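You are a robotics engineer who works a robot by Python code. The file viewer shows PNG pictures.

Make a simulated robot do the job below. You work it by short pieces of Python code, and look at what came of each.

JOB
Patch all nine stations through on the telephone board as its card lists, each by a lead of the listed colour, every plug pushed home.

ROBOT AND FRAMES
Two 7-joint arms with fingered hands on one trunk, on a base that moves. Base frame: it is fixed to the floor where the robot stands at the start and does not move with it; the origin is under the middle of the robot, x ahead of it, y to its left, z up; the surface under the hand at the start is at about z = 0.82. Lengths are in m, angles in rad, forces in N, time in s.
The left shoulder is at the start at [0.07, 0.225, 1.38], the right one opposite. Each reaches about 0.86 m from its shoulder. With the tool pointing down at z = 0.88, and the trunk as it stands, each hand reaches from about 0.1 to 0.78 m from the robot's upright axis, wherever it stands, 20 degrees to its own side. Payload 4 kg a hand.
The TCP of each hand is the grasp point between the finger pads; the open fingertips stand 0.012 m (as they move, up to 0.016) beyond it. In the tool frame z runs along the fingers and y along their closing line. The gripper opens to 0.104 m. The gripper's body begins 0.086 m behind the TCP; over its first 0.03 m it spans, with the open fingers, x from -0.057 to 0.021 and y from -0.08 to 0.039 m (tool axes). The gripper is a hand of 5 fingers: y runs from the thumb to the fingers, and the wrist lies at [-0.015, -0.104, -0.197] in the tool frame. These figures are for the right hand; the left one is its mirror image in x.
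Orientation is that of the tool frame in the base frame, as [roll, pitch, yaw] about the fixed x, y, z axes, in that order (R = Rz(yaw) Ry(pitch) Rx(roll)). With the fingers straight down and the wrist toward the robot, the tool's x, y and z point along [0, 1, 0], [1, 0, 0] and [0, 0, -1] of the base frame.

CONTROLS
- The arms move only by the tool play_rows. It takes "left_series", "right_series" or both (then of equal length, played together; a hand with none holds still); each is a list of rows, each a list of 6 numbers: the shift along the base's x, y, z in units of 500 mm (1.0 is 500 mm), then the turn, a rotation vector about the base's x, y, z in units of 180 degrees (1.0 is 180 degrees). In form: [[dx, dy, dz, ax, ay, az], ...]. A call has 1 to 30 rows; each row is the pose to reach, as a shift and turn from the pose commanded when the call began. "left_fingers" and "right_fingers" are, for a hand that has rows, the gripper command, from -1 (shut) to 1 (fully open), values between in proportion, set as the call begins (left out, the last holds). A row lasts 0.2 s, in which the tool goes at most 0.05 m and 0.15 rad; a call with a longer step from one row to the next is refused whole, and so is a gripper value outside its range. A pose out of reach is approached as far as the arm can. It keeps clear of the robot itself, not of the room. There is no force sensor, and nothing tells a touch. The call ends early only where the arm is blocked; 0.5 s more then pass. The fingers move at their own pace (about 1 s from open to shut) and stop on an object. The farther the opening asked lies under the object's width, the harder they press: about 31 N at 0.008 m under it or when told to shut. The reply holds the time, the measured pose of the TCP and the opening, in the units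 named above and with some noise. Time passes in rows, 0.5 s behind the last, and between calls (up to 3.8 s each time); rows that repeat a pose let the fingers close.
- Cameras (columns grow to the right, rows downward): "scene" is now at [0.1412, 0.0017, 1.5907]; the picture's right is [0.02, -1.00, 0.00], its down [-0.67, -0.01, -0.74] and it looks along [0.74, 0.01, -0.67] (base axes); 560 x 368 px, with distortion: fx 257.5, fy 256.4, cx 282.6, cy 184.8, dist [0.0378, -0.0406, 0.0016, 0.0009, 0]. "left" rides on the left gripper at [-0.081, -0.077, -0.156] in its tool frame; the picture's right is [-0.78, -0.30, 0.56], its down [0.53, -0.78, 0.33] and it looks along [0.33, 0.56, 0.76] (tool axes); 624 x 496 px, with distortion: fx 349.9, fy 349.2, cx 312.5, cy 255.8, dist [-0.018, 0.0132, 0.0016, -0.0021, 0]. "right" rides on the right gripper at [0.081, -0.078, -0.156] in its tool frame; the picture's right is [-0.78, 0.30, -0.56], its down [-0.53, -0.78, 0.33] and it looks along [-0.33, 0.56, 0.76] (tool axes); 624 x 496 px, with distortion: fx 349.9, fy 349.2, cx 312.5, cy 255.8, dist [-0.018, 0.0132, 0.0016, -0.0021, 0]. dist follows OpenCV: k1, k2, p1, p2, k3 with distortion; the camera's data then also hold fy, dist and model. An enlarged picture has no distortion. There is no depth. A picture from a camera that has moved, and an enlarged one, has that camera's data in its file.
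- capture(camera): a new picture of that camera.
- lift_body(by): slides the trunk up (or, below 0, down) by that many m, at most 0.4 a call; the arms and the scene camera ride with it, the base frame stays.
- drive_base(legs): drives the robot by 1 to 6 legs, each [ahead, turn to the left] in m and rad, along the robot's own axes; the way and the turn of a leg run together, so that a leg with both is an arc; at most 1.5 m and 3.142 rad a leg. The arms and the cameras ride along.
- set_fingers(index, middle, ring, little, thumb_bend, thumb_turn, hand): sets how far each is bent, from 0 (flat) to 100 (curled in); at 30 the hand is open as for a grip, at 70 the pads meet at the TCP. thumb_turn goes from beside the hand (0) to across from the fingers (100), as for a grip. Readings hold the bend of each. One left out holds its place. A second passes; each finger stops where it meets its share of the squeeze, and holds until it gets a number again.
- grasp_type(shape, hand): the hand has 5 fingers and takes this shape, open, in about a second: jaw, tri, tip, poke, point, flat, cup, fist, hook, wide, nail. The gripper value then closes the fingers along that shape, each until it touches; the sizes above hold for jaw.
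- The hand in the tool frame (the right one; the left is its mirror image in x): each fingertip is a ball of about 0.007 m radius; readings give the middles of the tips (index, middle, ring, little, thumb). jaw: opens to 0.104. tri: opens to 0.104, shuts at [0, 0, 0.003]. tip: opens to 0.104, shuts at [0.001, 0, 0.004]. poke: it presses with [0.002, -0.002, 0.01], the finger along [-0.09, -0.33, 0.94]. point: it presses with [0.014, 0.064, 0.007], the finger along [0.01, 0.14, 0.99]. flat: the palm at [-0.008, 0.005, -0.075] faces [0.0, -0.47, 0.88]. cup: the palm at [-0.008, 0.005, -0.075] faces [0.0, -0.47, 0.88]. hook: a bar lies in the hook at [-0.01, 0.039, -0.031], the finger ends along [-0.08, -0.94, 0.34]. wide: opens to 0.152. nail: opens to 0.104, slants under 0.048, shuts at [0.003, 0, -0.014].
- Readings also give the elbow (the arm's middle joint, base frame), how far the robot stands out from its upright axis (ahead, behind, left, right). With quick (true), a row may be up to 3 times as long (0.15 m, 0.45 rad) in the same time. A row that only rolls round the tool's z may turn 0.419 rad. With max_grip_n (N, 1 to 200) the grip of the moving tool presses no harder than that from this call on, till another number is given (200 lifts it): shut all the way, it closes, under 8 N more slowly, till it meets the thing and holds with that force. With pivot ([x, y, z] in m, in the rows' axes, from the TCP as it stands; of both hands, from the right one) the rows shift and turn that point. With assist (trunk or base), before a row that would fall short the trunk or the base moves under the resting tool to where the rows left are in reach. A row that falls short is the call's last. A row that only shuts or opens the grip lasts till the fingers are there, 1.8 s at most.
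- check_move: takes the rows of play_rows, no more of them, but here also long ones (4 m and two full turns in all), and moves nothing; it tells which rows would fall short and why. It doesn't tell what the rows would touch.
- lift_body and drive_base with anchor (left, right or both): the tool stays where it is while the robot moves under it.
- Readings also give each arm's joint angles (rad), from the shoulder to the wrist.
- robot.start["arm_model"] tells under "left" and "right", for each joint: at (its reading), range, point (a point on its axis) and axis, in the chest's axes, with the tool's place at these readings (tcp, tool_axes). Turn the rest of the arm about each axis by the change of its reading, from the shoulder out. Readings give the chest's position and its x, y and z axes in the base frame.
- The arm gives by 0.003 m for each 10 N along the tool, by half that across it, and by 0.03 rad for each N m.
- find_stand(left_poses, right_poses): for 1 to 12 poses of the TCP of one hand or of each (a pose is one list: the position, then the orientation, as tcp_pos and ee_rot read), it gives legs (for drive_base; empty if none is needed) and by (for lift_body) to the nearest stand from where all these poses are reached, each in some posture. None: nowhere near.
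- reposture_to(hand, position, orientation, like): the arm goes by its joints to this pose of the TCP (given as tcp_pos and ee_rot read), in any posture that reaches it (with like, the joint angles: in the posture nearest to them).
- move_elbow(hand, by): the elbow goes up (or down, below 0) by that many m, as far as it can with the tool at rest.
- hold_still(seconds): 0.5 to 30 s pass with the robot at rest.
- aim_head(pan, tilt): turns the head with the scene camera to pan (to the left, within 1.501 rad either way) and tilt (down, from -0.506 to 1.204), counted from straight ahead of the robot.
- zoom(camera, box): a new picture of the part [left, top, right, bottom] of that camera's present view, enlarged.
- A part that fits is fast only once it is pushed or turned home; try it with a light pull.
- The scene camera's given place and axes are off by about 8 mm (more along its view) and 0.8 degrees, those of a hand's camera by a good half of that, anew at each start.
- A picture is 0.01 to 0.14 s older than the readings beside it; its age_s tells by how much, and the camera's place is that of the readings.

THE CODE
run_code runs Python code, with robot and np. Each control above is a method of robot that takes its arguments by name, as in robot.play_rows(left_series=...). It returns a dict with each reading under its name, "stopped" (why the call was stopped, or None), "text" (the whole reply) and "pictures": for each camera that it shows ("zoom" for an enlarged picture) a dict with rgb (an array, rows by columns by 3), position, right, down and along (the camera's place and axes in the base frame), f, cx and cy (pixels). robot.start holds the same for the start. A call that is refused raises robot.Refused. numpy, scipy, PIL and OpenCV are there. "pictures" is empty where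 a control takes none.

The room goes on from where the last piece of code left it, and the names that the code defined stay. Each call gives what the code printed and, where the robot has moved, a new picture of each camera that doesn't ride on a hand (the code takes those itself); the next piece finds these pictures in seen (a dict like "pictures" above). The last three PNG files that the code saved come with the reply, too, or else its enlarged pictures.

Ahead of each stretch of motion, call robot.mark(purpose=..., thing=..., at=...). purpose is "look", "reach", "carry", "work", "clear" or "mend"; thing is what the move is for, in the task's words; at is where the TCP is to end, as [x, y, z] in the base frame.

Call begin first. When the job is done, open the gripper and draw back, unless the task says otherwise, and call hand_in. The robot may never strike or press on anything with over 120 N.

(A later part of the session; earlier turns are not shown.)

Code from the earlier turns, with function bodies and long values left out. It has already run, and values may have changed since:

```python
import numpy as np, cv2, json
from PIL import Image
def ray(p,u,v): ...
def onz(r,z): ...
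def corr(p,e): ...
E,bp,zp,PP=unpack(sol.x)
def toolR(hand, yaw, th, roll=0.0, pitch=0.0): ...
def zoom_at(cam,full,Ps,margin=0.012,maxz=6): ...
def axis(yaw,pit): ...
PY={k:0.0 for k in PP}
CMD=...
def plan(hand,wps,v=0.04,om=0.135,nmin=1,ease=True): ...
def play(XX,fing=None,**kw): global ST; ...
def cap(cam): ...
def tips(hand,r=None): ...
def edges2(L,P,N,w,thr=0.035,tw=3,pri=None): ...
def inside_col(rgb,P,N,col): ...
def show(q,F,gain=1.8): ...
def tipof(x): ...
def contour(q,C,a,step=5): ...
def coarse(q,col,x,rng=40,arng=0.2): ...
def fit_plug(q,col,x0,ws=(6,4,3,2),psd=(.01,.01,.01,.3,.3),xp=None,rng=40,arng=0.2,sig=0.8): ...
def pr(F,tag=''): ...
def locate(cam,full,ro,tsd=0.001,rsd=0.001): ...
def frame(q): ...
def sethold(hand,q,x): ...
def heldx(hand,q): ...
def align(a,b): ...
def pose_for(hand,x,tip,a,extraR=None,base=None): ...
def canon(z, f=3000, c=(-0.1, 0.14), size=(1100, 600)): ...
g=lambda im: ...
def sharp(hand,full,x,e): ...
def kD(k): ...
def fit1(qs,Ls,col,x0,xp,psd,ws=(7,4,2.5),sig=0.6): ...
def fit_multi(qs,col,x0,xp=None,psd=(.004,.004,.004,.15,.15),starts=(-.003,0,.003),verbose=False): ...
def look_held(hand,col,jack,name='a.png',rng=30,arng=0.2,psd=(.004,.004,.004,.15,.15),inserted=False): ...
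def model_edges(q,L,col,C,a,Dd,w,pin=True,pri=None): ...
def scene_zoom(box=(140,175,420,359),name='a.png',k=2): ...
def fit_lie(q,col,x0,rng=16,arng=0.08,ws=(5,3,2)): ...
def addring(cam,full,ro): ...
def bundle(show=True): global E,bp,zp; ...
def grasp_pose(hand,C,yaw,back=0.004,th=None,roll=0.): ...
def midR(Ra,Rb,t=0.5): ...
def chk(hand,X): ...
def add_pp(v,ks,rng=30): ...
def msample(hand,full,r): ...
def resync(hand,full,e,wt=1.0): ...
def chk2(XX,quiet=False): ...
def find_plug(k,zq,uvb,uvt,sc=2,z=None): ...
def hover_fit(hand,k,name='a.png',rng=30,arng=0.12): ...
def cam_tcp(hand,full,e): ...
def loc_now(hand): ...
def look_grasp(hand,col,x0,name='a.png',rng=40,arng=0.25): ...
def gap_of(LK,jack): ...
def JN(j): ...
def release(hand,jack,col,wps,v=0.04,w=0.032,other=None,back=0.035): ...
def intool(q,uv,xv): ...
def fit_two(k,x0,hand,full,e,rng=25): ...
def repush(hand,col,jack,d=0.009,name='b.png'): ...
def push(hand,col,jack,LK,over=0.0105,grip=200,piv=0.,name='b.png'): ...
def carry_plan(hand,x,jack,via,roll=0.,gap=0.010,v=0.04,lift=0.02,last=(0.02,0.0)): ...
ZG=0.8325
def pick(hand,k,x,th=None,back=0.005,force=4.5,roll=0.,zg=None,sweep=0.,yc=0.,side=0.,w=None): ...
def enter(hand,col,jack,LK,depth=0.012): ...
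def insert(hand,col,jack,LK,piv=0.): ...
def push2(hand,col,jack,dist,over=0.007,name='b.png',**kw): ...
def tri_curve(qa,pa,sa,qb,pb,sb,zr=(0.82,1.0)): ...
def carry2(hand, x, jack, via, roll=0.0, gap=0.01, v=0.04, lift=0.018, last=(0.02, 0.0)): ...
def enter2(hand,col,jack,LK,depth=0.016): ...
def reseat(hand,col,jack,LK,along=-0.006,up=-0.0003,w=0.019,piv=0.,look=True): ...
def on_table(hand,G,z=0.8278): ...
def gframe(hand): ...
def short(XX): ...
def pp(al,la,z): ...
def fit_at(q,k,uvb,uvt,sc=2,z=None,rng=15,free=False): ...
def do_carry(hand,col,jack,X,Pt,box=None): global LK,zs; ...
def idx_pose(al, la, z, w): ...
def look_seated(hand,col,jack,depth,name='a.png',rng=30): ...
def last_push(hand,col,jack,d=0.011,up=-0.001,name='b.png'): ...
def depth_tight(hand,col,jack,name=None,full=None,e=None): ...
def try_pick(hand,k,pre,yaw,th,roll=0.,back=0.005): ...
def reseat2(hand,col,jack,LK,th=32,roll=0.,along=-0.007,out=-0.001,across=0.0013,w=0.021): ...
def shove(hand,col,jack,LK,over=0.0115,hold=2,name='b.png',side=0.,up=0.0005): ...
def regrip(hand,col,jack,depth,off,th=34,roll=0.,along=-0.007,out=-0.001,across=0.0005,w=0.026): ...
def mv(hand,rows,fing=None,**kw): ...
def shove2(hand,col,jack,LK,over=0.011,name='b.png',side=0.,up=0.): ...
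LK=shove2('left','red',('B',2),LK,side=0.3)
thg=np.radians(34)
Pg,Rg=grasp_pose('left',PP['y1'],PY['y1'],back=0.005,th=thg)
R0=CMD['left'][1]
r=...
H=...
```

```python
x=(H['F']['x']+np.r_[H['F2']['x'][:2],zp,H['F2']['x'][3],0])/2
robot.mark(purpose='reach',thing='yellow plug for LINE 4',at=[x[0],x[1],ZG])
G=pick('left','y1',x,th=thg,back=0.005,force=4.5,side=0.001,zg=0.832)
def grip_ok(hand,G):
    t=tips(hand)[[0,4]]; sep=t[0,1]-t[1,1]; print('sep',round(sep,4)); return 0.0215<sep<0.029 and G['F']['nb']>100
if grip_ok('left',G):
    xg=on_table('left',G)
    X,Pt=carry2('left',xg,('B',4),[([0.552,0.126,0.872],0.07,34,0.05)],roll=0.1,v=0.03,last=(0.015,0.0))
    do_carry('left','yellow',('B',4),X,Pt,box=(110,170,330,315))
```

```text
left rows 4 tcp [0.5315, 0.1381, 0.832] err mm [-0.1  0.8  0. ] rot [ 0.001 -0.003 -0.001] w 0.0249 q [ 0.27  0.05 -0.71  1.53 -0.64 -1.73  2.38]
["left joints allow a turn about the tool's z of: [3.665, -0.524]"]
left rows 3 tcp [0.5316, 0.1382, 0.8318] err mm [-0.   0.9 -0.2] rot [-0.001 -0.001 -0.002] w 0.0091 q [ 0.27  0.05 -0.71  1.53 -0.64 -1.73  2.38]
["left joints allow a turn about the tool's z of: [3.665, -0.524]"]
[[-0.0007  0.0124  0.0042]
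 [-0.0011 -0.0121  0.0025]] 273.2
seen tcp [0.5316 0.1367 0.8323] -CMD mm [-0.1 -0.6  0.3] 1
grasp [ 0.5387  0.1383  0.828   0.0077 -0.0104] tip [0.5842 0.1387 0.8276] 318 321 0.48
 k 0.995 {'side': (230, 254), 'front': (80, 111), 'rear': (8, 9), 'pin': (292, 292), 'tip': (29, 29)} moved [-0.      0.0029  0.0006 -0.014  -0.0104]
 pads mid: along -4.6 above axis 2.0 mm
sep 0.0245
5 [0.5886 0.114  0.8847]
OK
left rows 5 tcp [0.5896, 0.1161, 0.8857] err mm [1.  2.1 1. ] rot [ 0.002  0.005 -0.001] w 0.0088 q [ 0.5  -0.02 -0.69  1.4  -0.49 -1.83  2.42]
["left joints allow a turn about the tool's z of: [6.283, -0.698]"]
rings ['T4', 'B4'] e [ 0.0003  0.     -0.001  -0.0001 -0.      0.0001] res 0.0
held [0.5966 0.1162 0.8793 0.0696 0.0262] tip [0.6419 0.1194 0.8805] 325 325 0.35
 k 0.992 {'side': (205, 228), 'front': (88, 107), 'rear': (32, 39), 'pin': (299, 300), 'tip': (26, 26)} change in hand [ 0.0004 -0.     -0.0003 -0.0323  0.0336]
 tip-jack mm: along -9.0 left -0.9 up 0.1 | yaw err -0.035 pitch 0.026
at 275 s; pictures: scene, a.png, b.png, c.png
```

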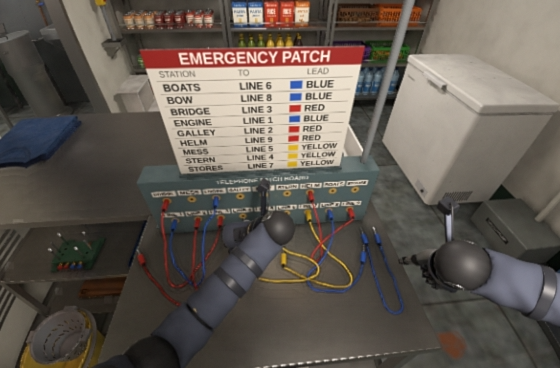

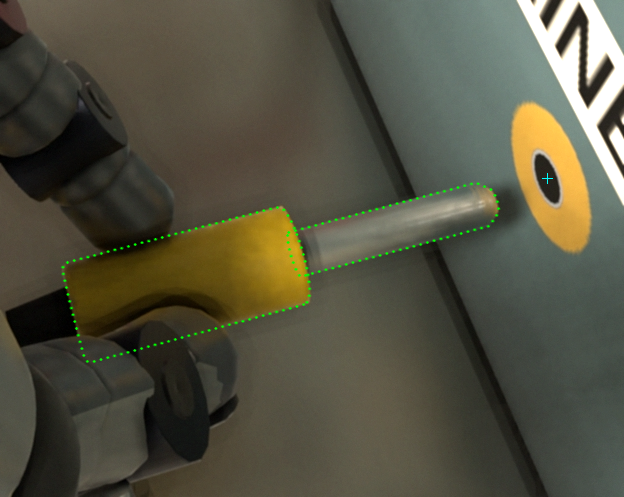

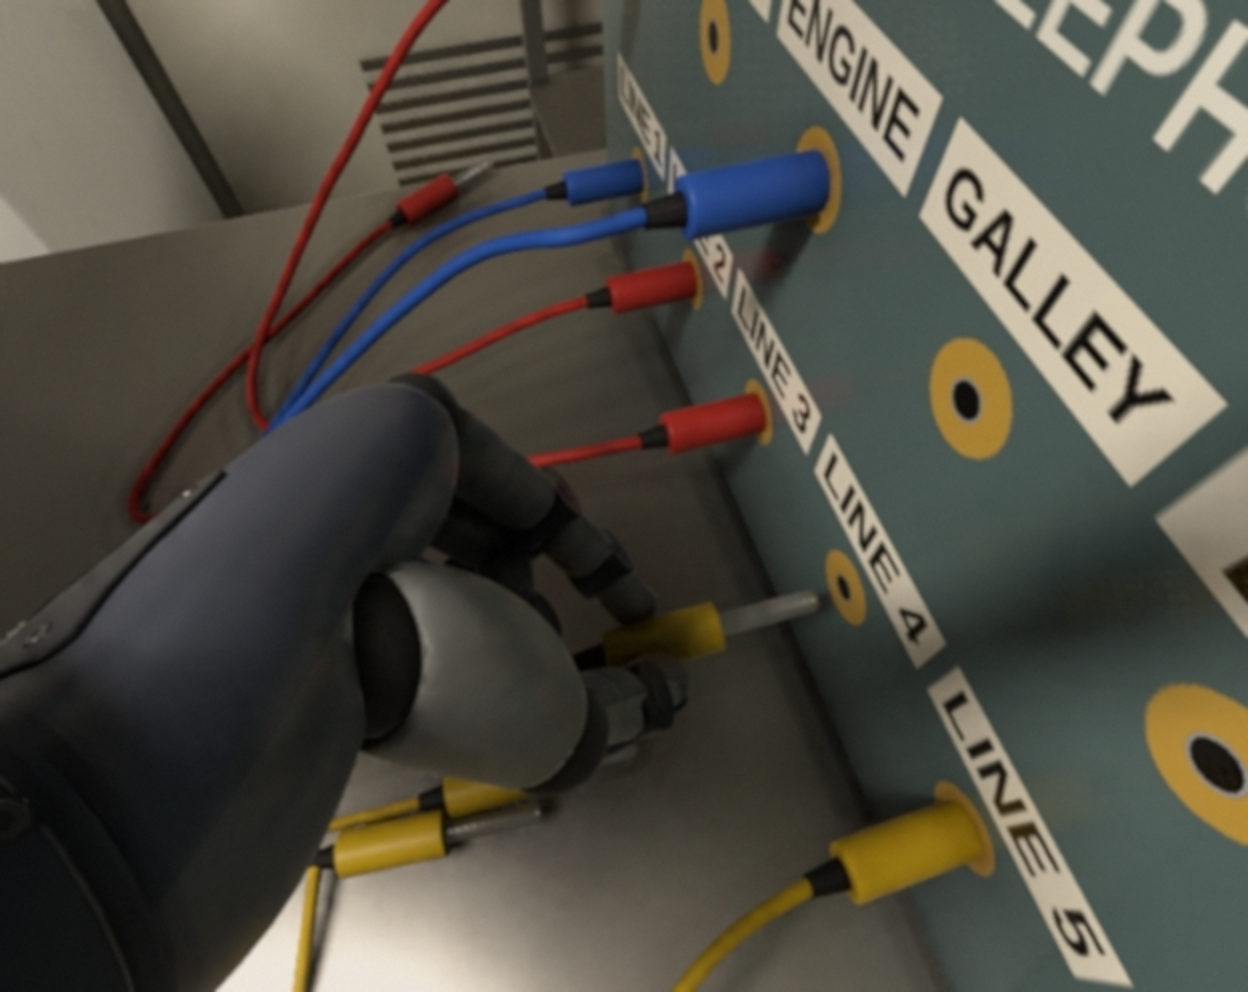

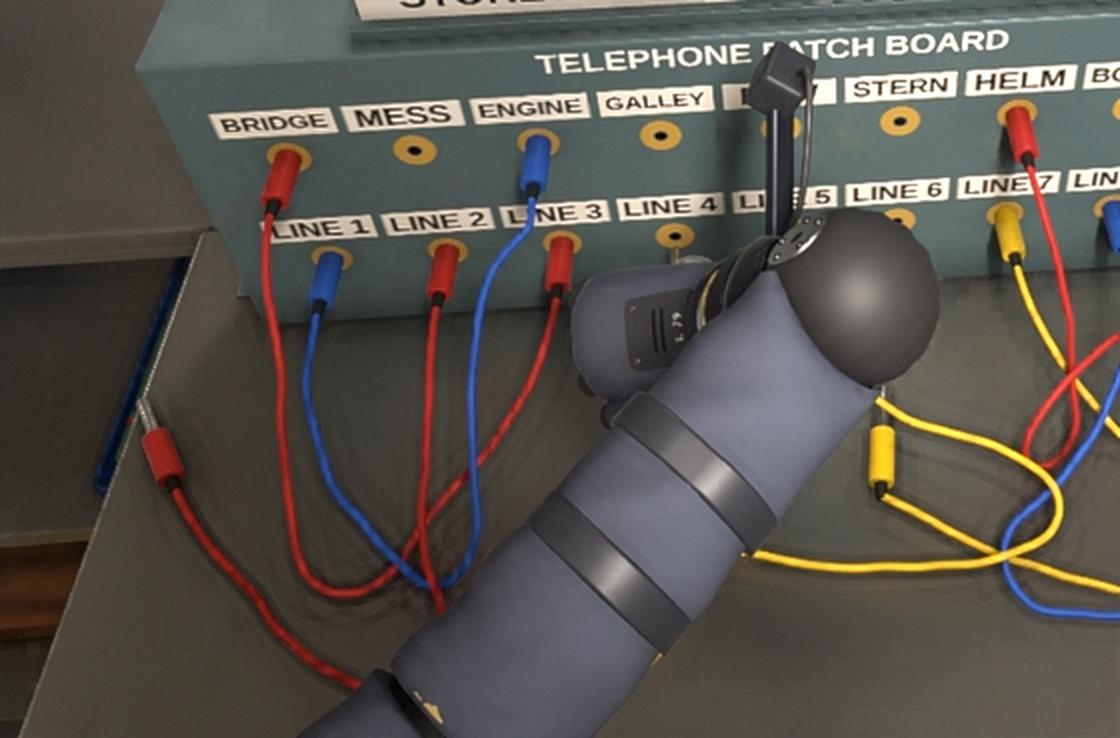

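```python
def seat(hand,col,jack,LK,th=34,roll=0.,across=0.0008):
    LK=enter2(hand,col,jack,LK,depth=0.013)
    if not (gap_of(LK,jack)>0.008 and LK['F']['nb']>100): print('NOT ENTERED'); return LK
    LK=reseat2(hand,col,jack,LK,th=th,roll=roll,across=across); print(tips(hand)[[0,4]])
    n,c,u=gframe(hand); o=LK['nom']@u*1e3; ac=LK['nom']@c*1e3
    if gap_of(LK,jack)>0.008 and -2.2<o<0.4 and abs(ac-0.6)<1.6:
        LK=shove2(hand,col,jack,LK,side=0.5*(0.5-ac))
    else: print('HELD BACK',o,ac)
    return LK
LK=seat('left','yellow',('B',4),LK,th=34,roll=0.1)
```

```text
left rows 4 tcp [0.6099, 0.1162, 0.8858] err mm [-0.8  0.8 -0.1] rot [-0.002  0.001  0.001] w 0.0089 q [ 0.59 -0.03 -0.7   1.28 -0.41 -1.83  2.46]
["left joints allow a turn about the tool's z of: [6.283, -0.873]"]
seen tcp [0.6104 0.1155 0.8865] -CMD mm [-0.3  0.1  0.6] 3
in jack [0.6158 0.1169 0.8811 0.1028 0.0443] tip [0.661  0.1216 0.8831] 330 140 0.32
{'side': (207, 219), 'front': (96, 111), 'rear': (27, 37), 'pin': (140, 173), 'tip': (0, 0)}
 depth 10.2; pads mid: along -3.1 left -0.6 up 2.5 | nominal vs jack axis: across -2.0 out 3.2
OK
left rows 2 tcp [0.607, 0.1189, 0.8805] err mm [ 0.   1.4 -0.9] rot [-0.    -0.003  0.004] w 0.0202 q [ 0.56  0.01 -0.72  1.34 -0.42 -1.79  2.46]
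["left joints allow a turn about the tool's z of: [6.283, -1.047]"]
seen tcp [0.6074 0.1183 0.8819] -CMD mm [0.4 0.8 0.5] 3
in jack [0.6156 0.1174 0.8802 0.0873 0.0767] tip [0.6608 0.1214 0.8837] 435 174 0.28
{'side': (297, 311), 'front': (106, 111), 'rear': (32, 46), 'pin': (174, 196), 'tip': (0, 0)}
 depth 10.0; pads mid: along -6.5 left 1.0 up -1.2 | nominal vs jack axis: across 1.4 out -1.0
[[ 0.0001  0.0182  0.0038]
 [ 0.0007 -0.019   0.003 ]]
OK
left rows 12 tcp [0.6276, 0.1189, 0.8824] err mm [-1.7  1.   0.8] rot [0.003 0.002 0.004] w 0.0049 q [ 0.6  -0.02 -0.7   1.24 -0.41 -1.74  2.45]
["left joints allow a turn about the tool's z of: [6.283, -1.047]"]
[[-0.0012  0.0114  0.0035]
 [ 0.0003 -0.0106  0.0021]]
seen tcp [0.6275 0.1184 0.8827] -CMD mm [-1.8  0.5  1.1] 2
in jack [ 0.6353  0.1198  0.8803  0.1266 -0.082 ] tip [0.6803 0.1255 0.8766] 315 0 0.31
{'side': (232, 257), 'front': (78, 95), 'rear': (5, 6), 'pin': (0, 0), 'tip': (0, 0)}
 depth 29.8; pads mid: along -5.9 left -0.4 up 0.3 | nominal vs jack axis: across -0.7 out -0.4
('B', 4) depth 30.03 [ 0.6354  0.1198  0.8804  0.1008 -0.0027] {'side': (247, 266), 'front': (56, 85), 'rear': (5, 5), 'pin': (0, 0), 'tip': (0, 0)}
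at 281 s; pictures: scene, a.png, b.png
```

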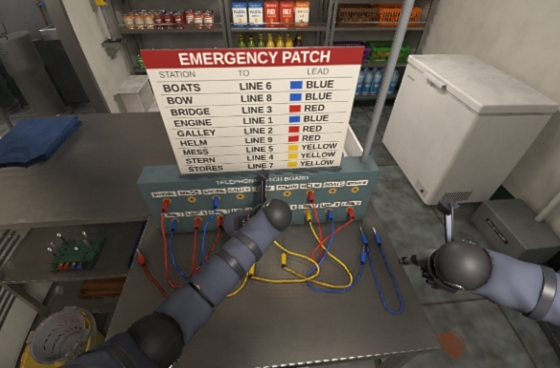

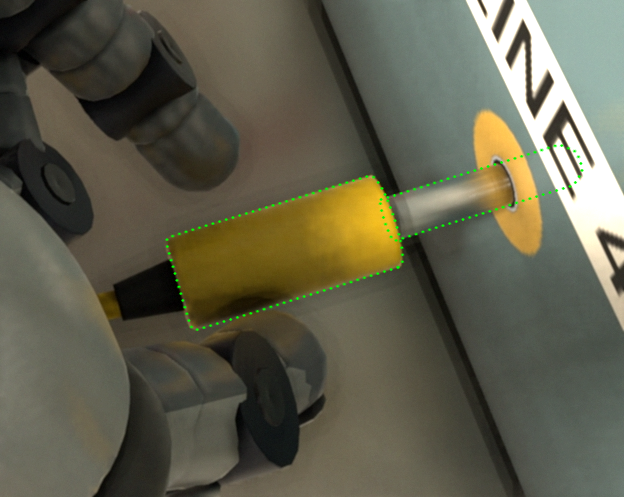

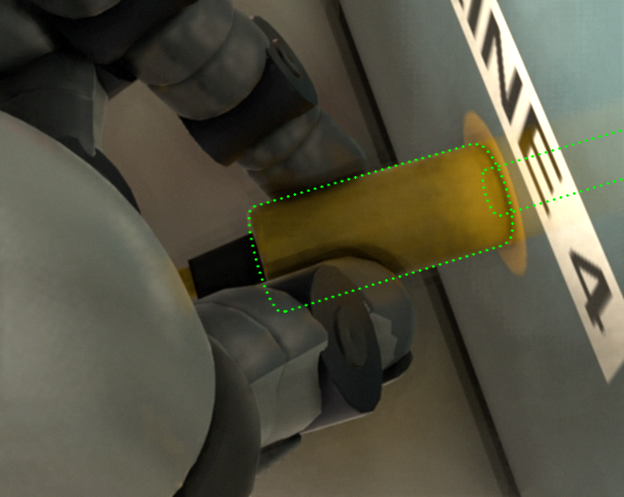

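```python
zs=scene_zoom((200,235,320,314),'a.png',2)
lf=cap('left'); Image.fromarray(lf['rgb']).resize((1248,992)).save('b.png')
```

```text
at 281 s; pictures: a.png, b.png
```

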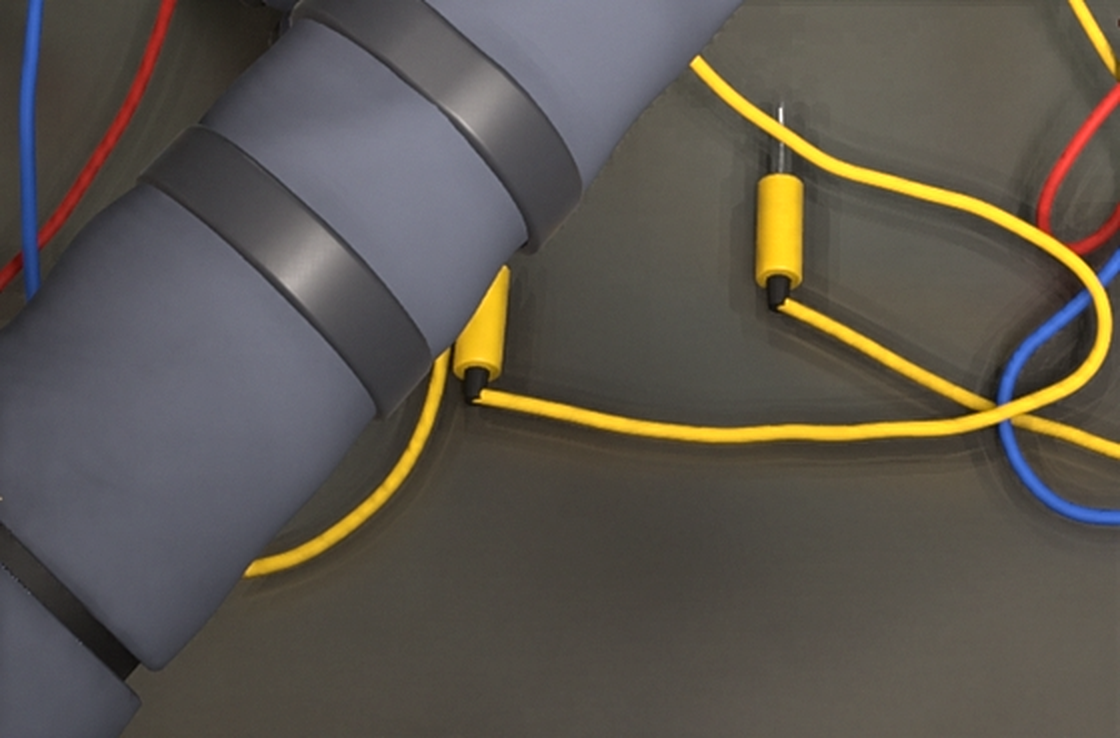

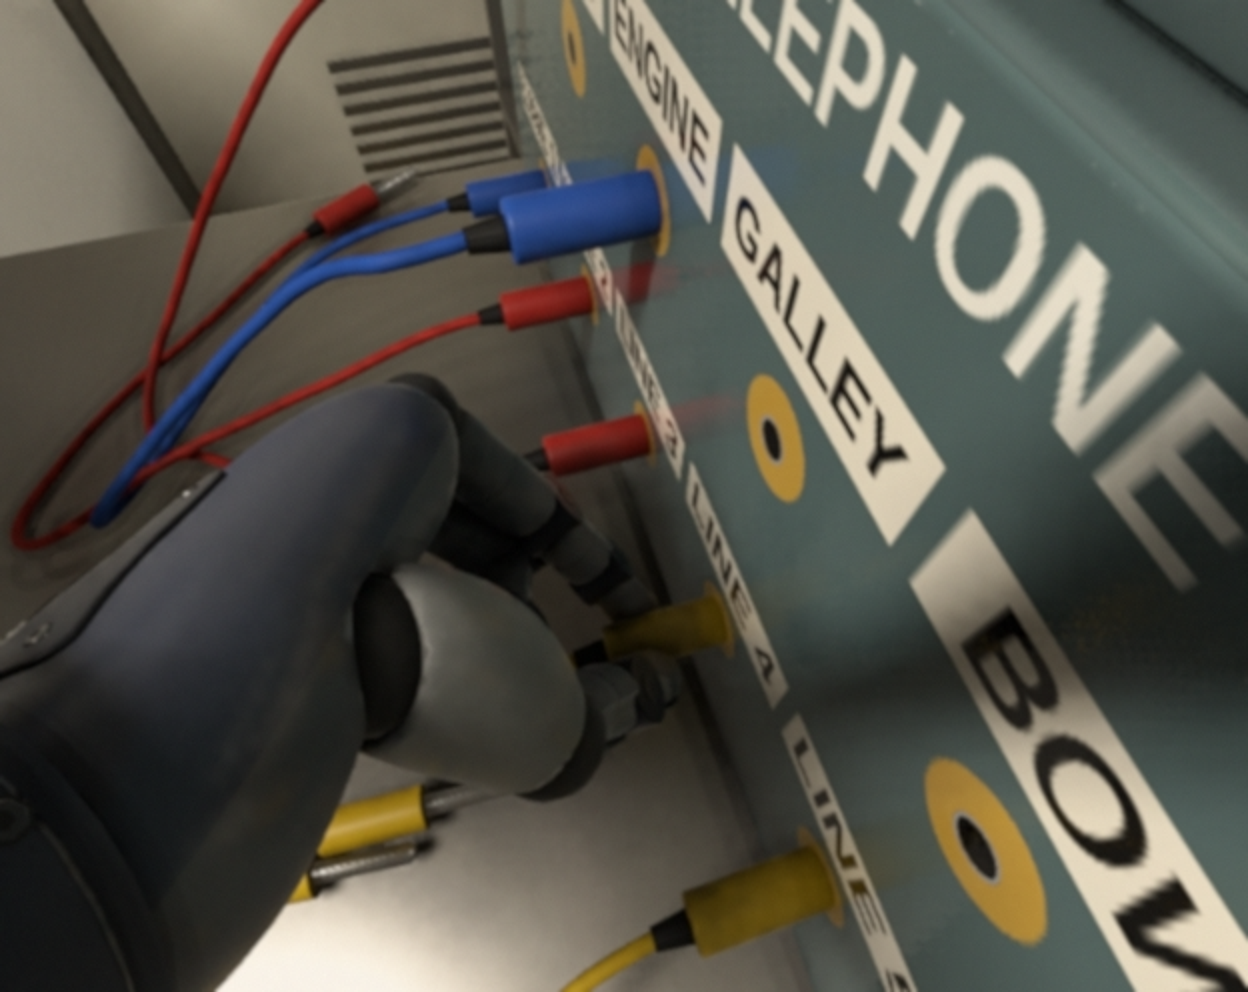

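```python
C=onz(ray(zs,482/2,320/2),zp); PP['y3']=C[:2]; PY['y3']=0.0; print(C); find_plug('y5',zs,(780,228),(781,105))
Pg,Rg=grasp_pose('left',PP['y3'],0.0,back=0.005,th=thg); R0=CMD['left'][1]
Ph=Pg+[-0.03,-0.012,0.024]
wps=[([0.54,0.10,0.915],toolR('left',0.0,np.radians(36),0.2)),([0.485,0.08,0.89],toolR('left',0.0,np.radians(36),0.12)),(Ph,Rg)]
print(short({'left':plan('left',[(CMD['left'][0]-R0[:,2]*0.035,R0)]+wps+[(Pg+[-0.037,-0.016,0],Rg),(Pg+[-0.034,0.006,0],Rg),(Pg+[-0.02,0,0.014],Rg),(Pg,Rg)])}))
r=release('left',('B',4),'yellow',wps,w=0.022)
if r:
    H=hover_fit('left','y3',name='a.png',rng=50,arng=0.2); Image.fromarray(H['full']['rgb']).resize((1248,992)).save('b.png')
```

```text
[0.507  0.0847 0.8274]
y5 [ 0.5377 -0.0026  0.8274 -0.0117  0.    ] {'side': (42, 42), 'front': (11, 11), 'rear': (4, 4), 'pin': (13, 18), 'tip': (0, 0)}
OK
OK
left rows 8 tcp [0.47, 0.0744, 0.8571] err mm [0.  0.7 0.6] rot [-0.  0.  0.] w 0.0228 q [ 0.29  0.05 -0.96  1.66 -0.6  -1.98  2.49]
["left joints allow a turn about the tool's z of: [3.665, -0.349]"]
rings [] e [0. 0. 0. 0. 0. 0.] res 0.0
lying [ 0.5065  0.0859  0.8274  0.0055 -0.    ] {'side': (121, 121), 'front': (6, 32), 'rear': (9, 11), 'pin': (95, 95), 'tip': (16, 16)} moved [-0.0005  0.0012 -0.      0.0055 -0.    ]
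free [ 0.506   0.0851  0.8294  0.0151 -0.0227] tip [0.5515 0.0858 0.8283] 161 110 0.2
true-CMD mm [-1.1  0.3  0.8]
at 284 s; pictures: scene, a.png, b.png
```

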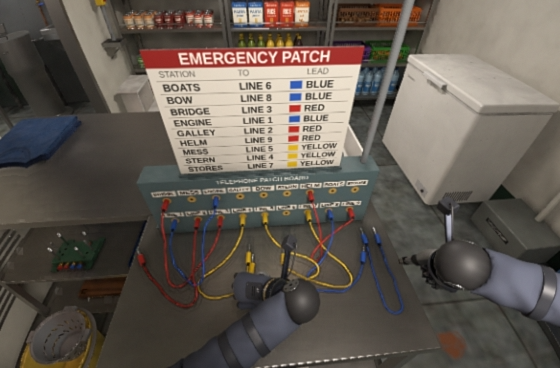

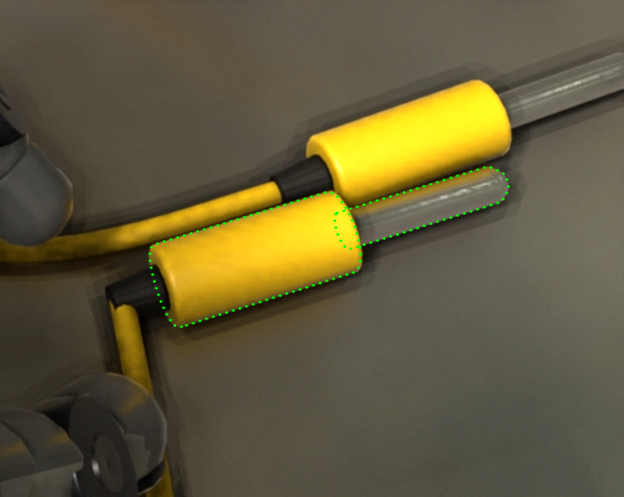

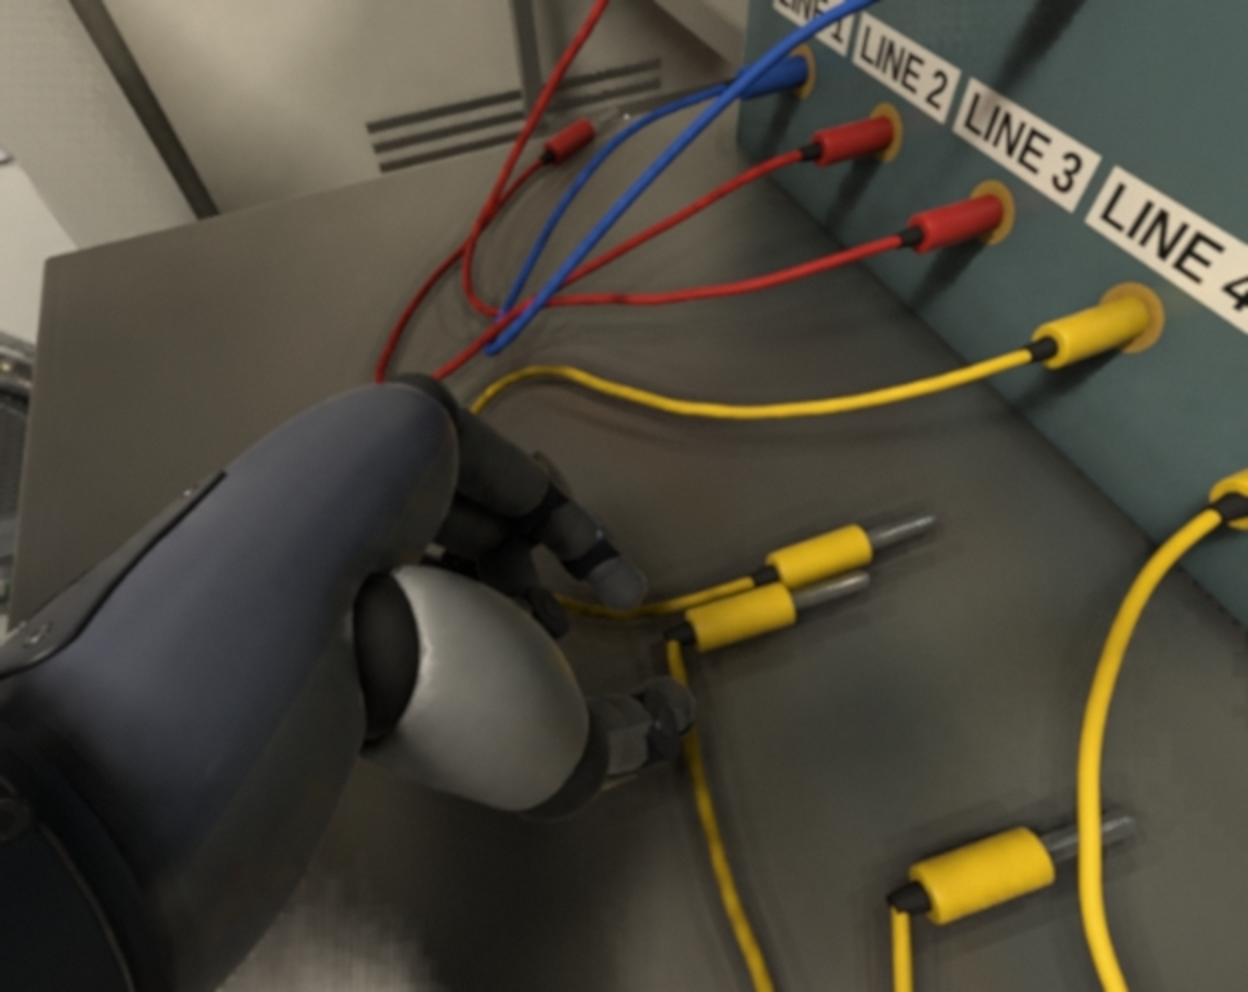

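```python
x=(H['F']['x']+np.r_[H['F2']['x'][:2],zp,H['F2']['x'][3],0])/2; a=axis(x[3],0); l=np.array([-a[1],a[0],0]); PP['y3']=x[:2]; PY['y3']=x[3]
q=corr(H['full'],E['left'])
P=np.array([onz(ray(q,u/2,v/2),0.8235) for u,v in [(750,583),(700,598),(660,608),(600,610),(560,600)]]+[onz(ray(q,u/2,v/2),0.828) for u,v in [(675,650),(683,700),(697,770)]])-x[:3]; print(np.c_[P@a,P@l].round(4).tolist())
Rg=toolR('left',x[3],thg)
def ip(al,la,z,w=0.022):
    P=x[:3]+a*al*1e-3+l*la*1e-3-Rg@np.array([0,0.0075+w/2,0.0038]); P[2]=z; return (P,Rg)
X=plan('left',[ip(-41,8,0.842),ip(-41,9,0.8332),ip(-40,20,0.8328),ip(-38,36,0.8328),ip(-36,35,0.845),ip(-16,20,0.848)],v=0.011)
print(len(X))
if chk2({'left':X}):
    robot.mark(purpose='reach',thing='yellow plug for MESS',at=[x[0],x[1],ZG])
    play({'left':X})
    H=hover_fit('left','y3',name='a.png',rng=50,arng=0.2); Image.fromarray(H['full']['rgb']).resize((1248,992)).save('b.png')
```

```text
[[0.0098, 0.0126], [-0.0082, 0.0127], [-0.022, 0.0135], [-0.041, 0.0193], [-0.0526, 0.0272], [-0.0233, -0.0039], [-0.0265, -0.0197], [-0.0299, -0.04]]
10
OK
left rows 10 tcp [0.4892, 0.0881, 0.8467] err mm [ 1.1  1.3 -1.3] rot [-0.002 -0.001 -0.001] w 0.0228 q [ 0.31  0.06 -0.92  1.6  -0.57 -1.92  2.49]
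["left joints allow a turn about the tool's z of: [3.665, -0.698]"]
rings [] e [0. 0. 0. 0. 0. 0.] res 0.0
lying [ 0.5068  0.0888  0.8274 -0.1954  0.    ] {'side': (100, 100), 'front': (29, 32), 'rear': (17, 28), 'pin': (96, 101), 'tip': (16, 16)} moved [ 0.0005  0.0033  0.     -0.2057  0.    ]
free [ 0.5066  0.0884  0.8284 -0.1912 -0.0104] tip [0.5513 0.0798 0.828 ] 163 113 0.21
true-CMD mm [2.  0.7 0.3]
at 286 s; pictures: scene, a.png, b.png
```

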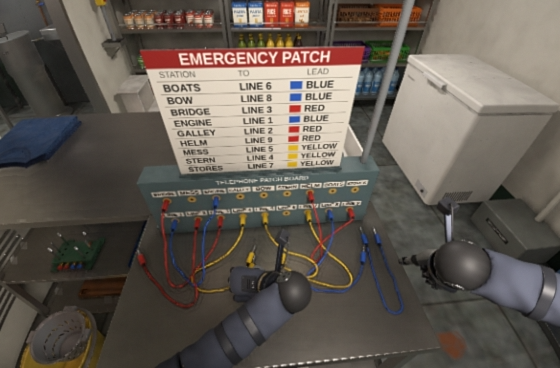

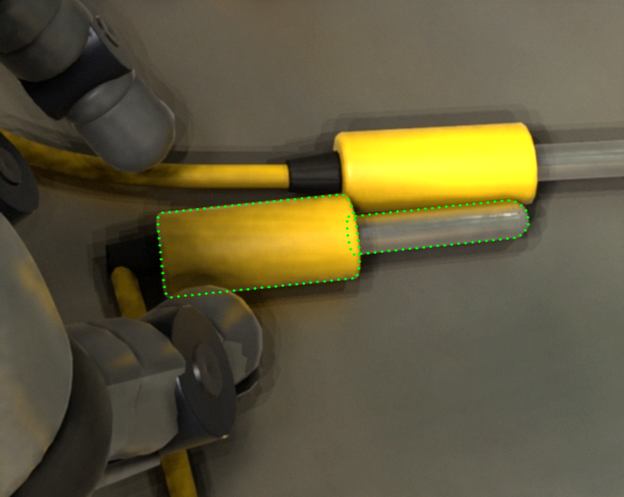

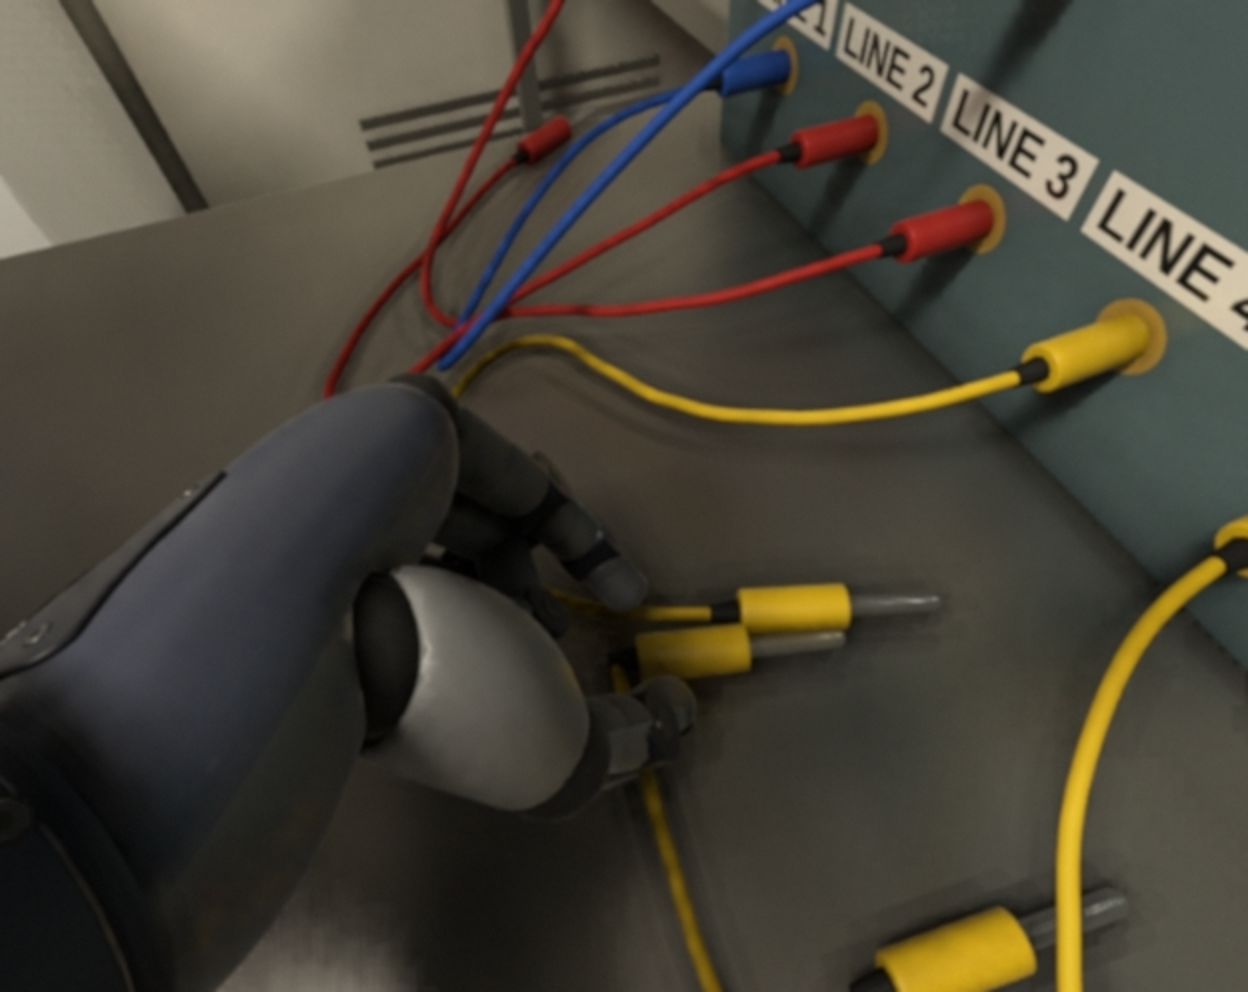

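```python
x=(H['F']['x']+np.r_[H['F2']['x'][:2],zp,H['F2']['x'][3],0])/2; a=axis(x[3],0); l=np.array([-a[1],a[0],0])
Rg=toolR('left',-0.1,thg)
X=plan('left',[ip(-27,1,0.845),ip(-27,1,0.8338),ip(-27,-3,0.8335),ip(-29,-22,0.8335)],v=0.009)
print(len(X))
if chk2({'left':X}):
    robot.mark(purpose='mend',thing='yellow plug for MESS (part it from its neighbour)',at=(CMD['left'][0]+X[-1,:3]).tolist())
    play({'left':X})
    full=cap('left'); z=zoom_at('left',full,[[0.46,0.07,0.827],[0.58,0.09,0.827],[0.52,0.04,0.827]],0.012); Image.fromarray(z['rgb']).resize((1248,992)).save('b.png'); qz=corr(z,E['left'])
```

```text
7
OK
left rows 7 tcp [0.4683, 0.0537, 0.8328] err mm [-1.8 -0.7 -0.7] rot [-0.     0.001  0.   ] w 0.0228 q [ 0.28  0.05 -1.01  1.6  -0.59 -1.87  2.5 ]
["left joints allow a turn about the tool's z of: [3.665, -0.524]"]
at 288 s; pictures: scene, b.png
```

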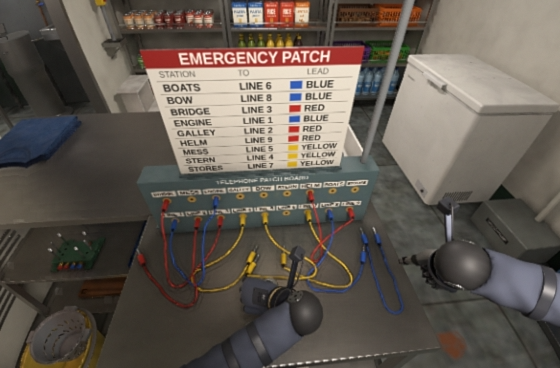

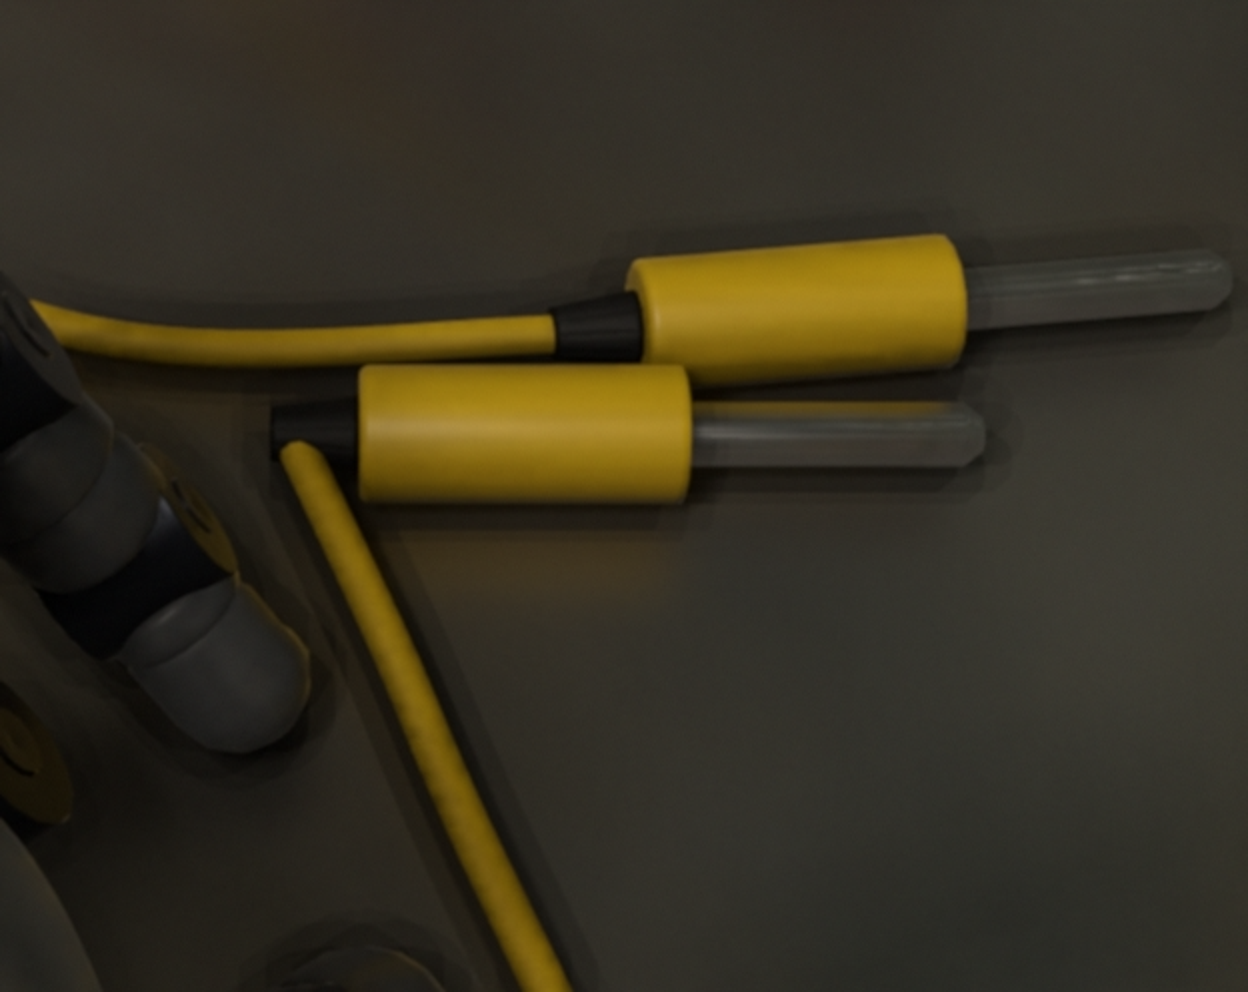

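```python
F3=fit_at(qz,'y3',(527,433),(985,433)); F2_=fit_at(qz,'y2',(795,312),(1230,280))
x=F3['x']; a=axis(x[3],0); l=np.array([-a[1],a[0],0])
sf=cap('scene'); zs=scene_zoom((200,245,320,324),'a.png',2)
for z in (0.826,0.829,0.832):
    P=np.array([onz(ray(qz,u/2,v/2),z) for u,v in [(292,450),(360,580),(420,730),(480,860),(545,985)]])-x[:3]; print(z,np.c_[P@a,P@l].round(4).tolist())
full=cap('left'); Image.fromarray(full['rgb']).resize((1248,992)).save('b.png')
```

```text
y3 [ 0.5084  0.0883  0.8274 -0.427  -0.    ] {'side': (103, 103), 'front': (22, 25), 'rear': (25, 25), 'pin': (88, 88), 'tip': (10, 14)}
y2 [ 0.5408  0.0903  0.8274 -0.3234 -0.    ] {'side': (93, 93), 'front': (26, 26), 'rear': (4, 4), 'pin': (80, 80), 'tip': (3, 8)}
0.826 [[-0.0226, -0.001], [-0.0159, -0.0163], [-0.0105, -0.0324], [-0.0055, -0.0452], [-0.0004, -0.0566]]
0.829 [[-0.0225, -0.0031], [-0.0159, -0.0181], [-0.0106, -0.0339], [-0.0057, -0.0465], [-0.0007, -0.0578]]
0.832 [[-0.0225, -0.0052], [-0.016, -0.0199], [-0.0108, -0.0355], [-0.0059, -0.0479], [-0.001, -0.0589]]
at 288 s; pictures: a.png, b.png
```

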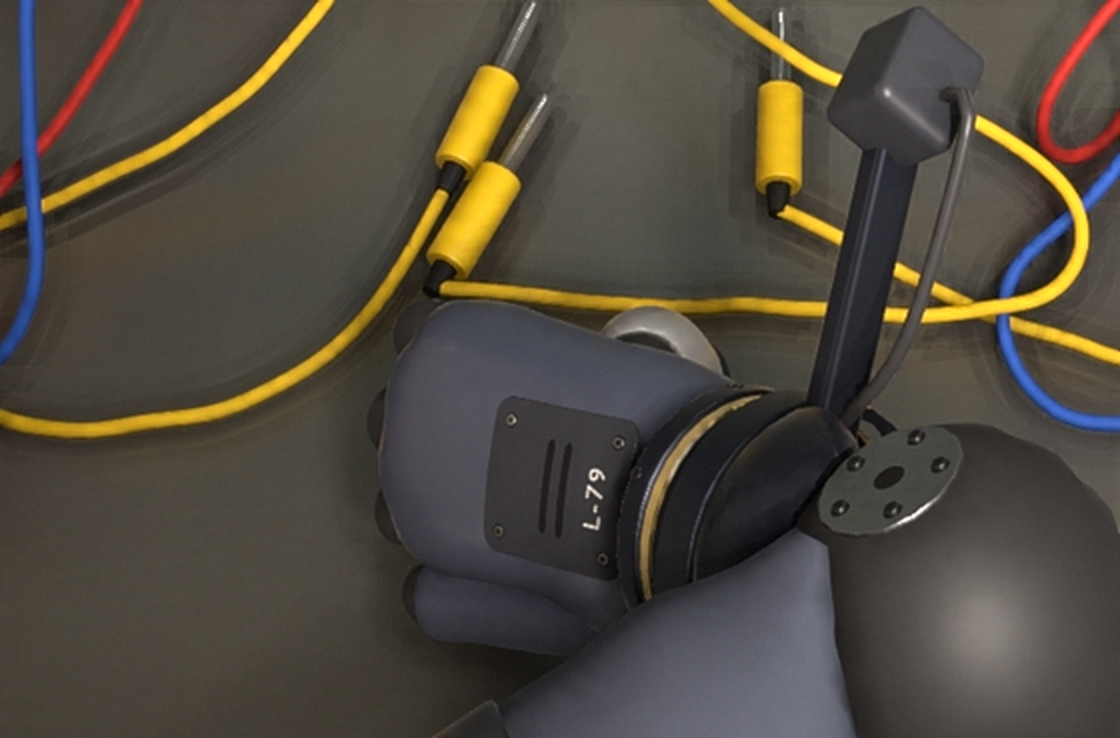

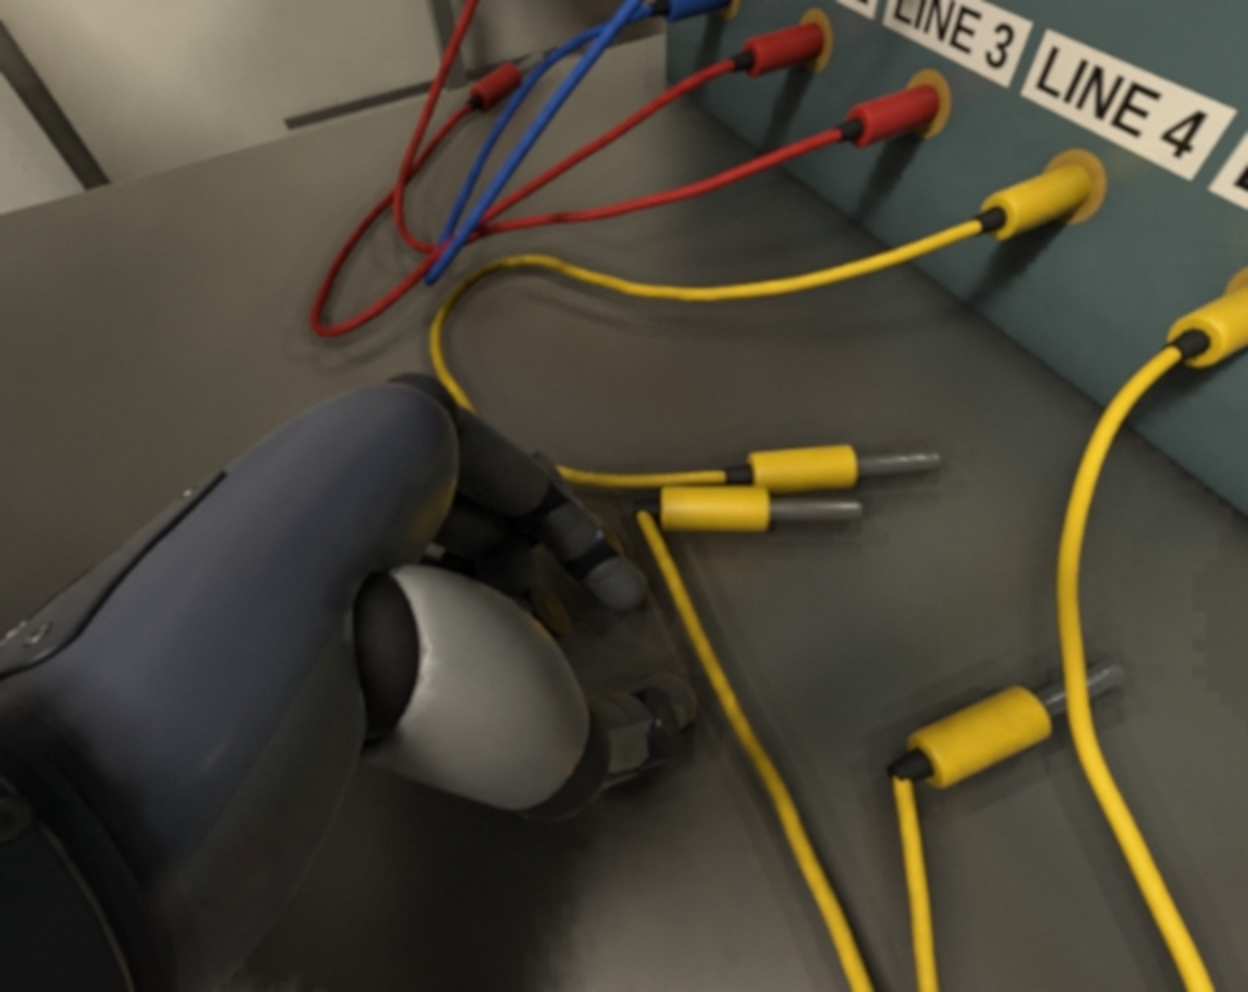

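```python
Rg=toolR('left',-0.05,np.radians(36))
def ipx(x_,y_,z_,w=0.022):
    P=np.array([x_,y_,0])-Rg@np.array([0,0.0075+w/2,0.0038]); P[2]=z_; return (P,Rg)
X=plan('left',[ipx(0.474,0.073,0.847),ipx(0.492,0.074,0.847),ipx(0.493,0.074,0.834),ipx(0.48,0.074,0.8335),ipx(0.436,0.068,0.8335),ipx(0.438,0.072,0.848),ipx(0.447,0.102,0.853)],v=0.016)
print(len(X))
if chk2({'left':X}):
    play({'left':X})
    full=cap('left'); Image.fromarray(full['rgb']).resize((1248,992)).save('a.png'); z=zoom_at('left',full,[[0.43,0.08,0.827],[0.56,0.10,0.827],[0.48,0.05,0.827]],0.012); Image.fromarray(z['rgb']).resize((1248,992)).save('b.png'); qz=corr(z,E['left'])
```

```text
11
OK
left rows 11 tcp [0.4419, 0.0829, 0.8508] err mm [-1.9 -0.7 -2.2] rot [ 0.001 -0.001 -0.004] w 0.023 q [ 0.14  0.08 -0.92  1.77 -0.74 -1.89  2.43]
["left joints allow a turn about the tool's z of: [3.665, -0.524]"]
at 290 s; pictures: scene, a.png, b.png
```

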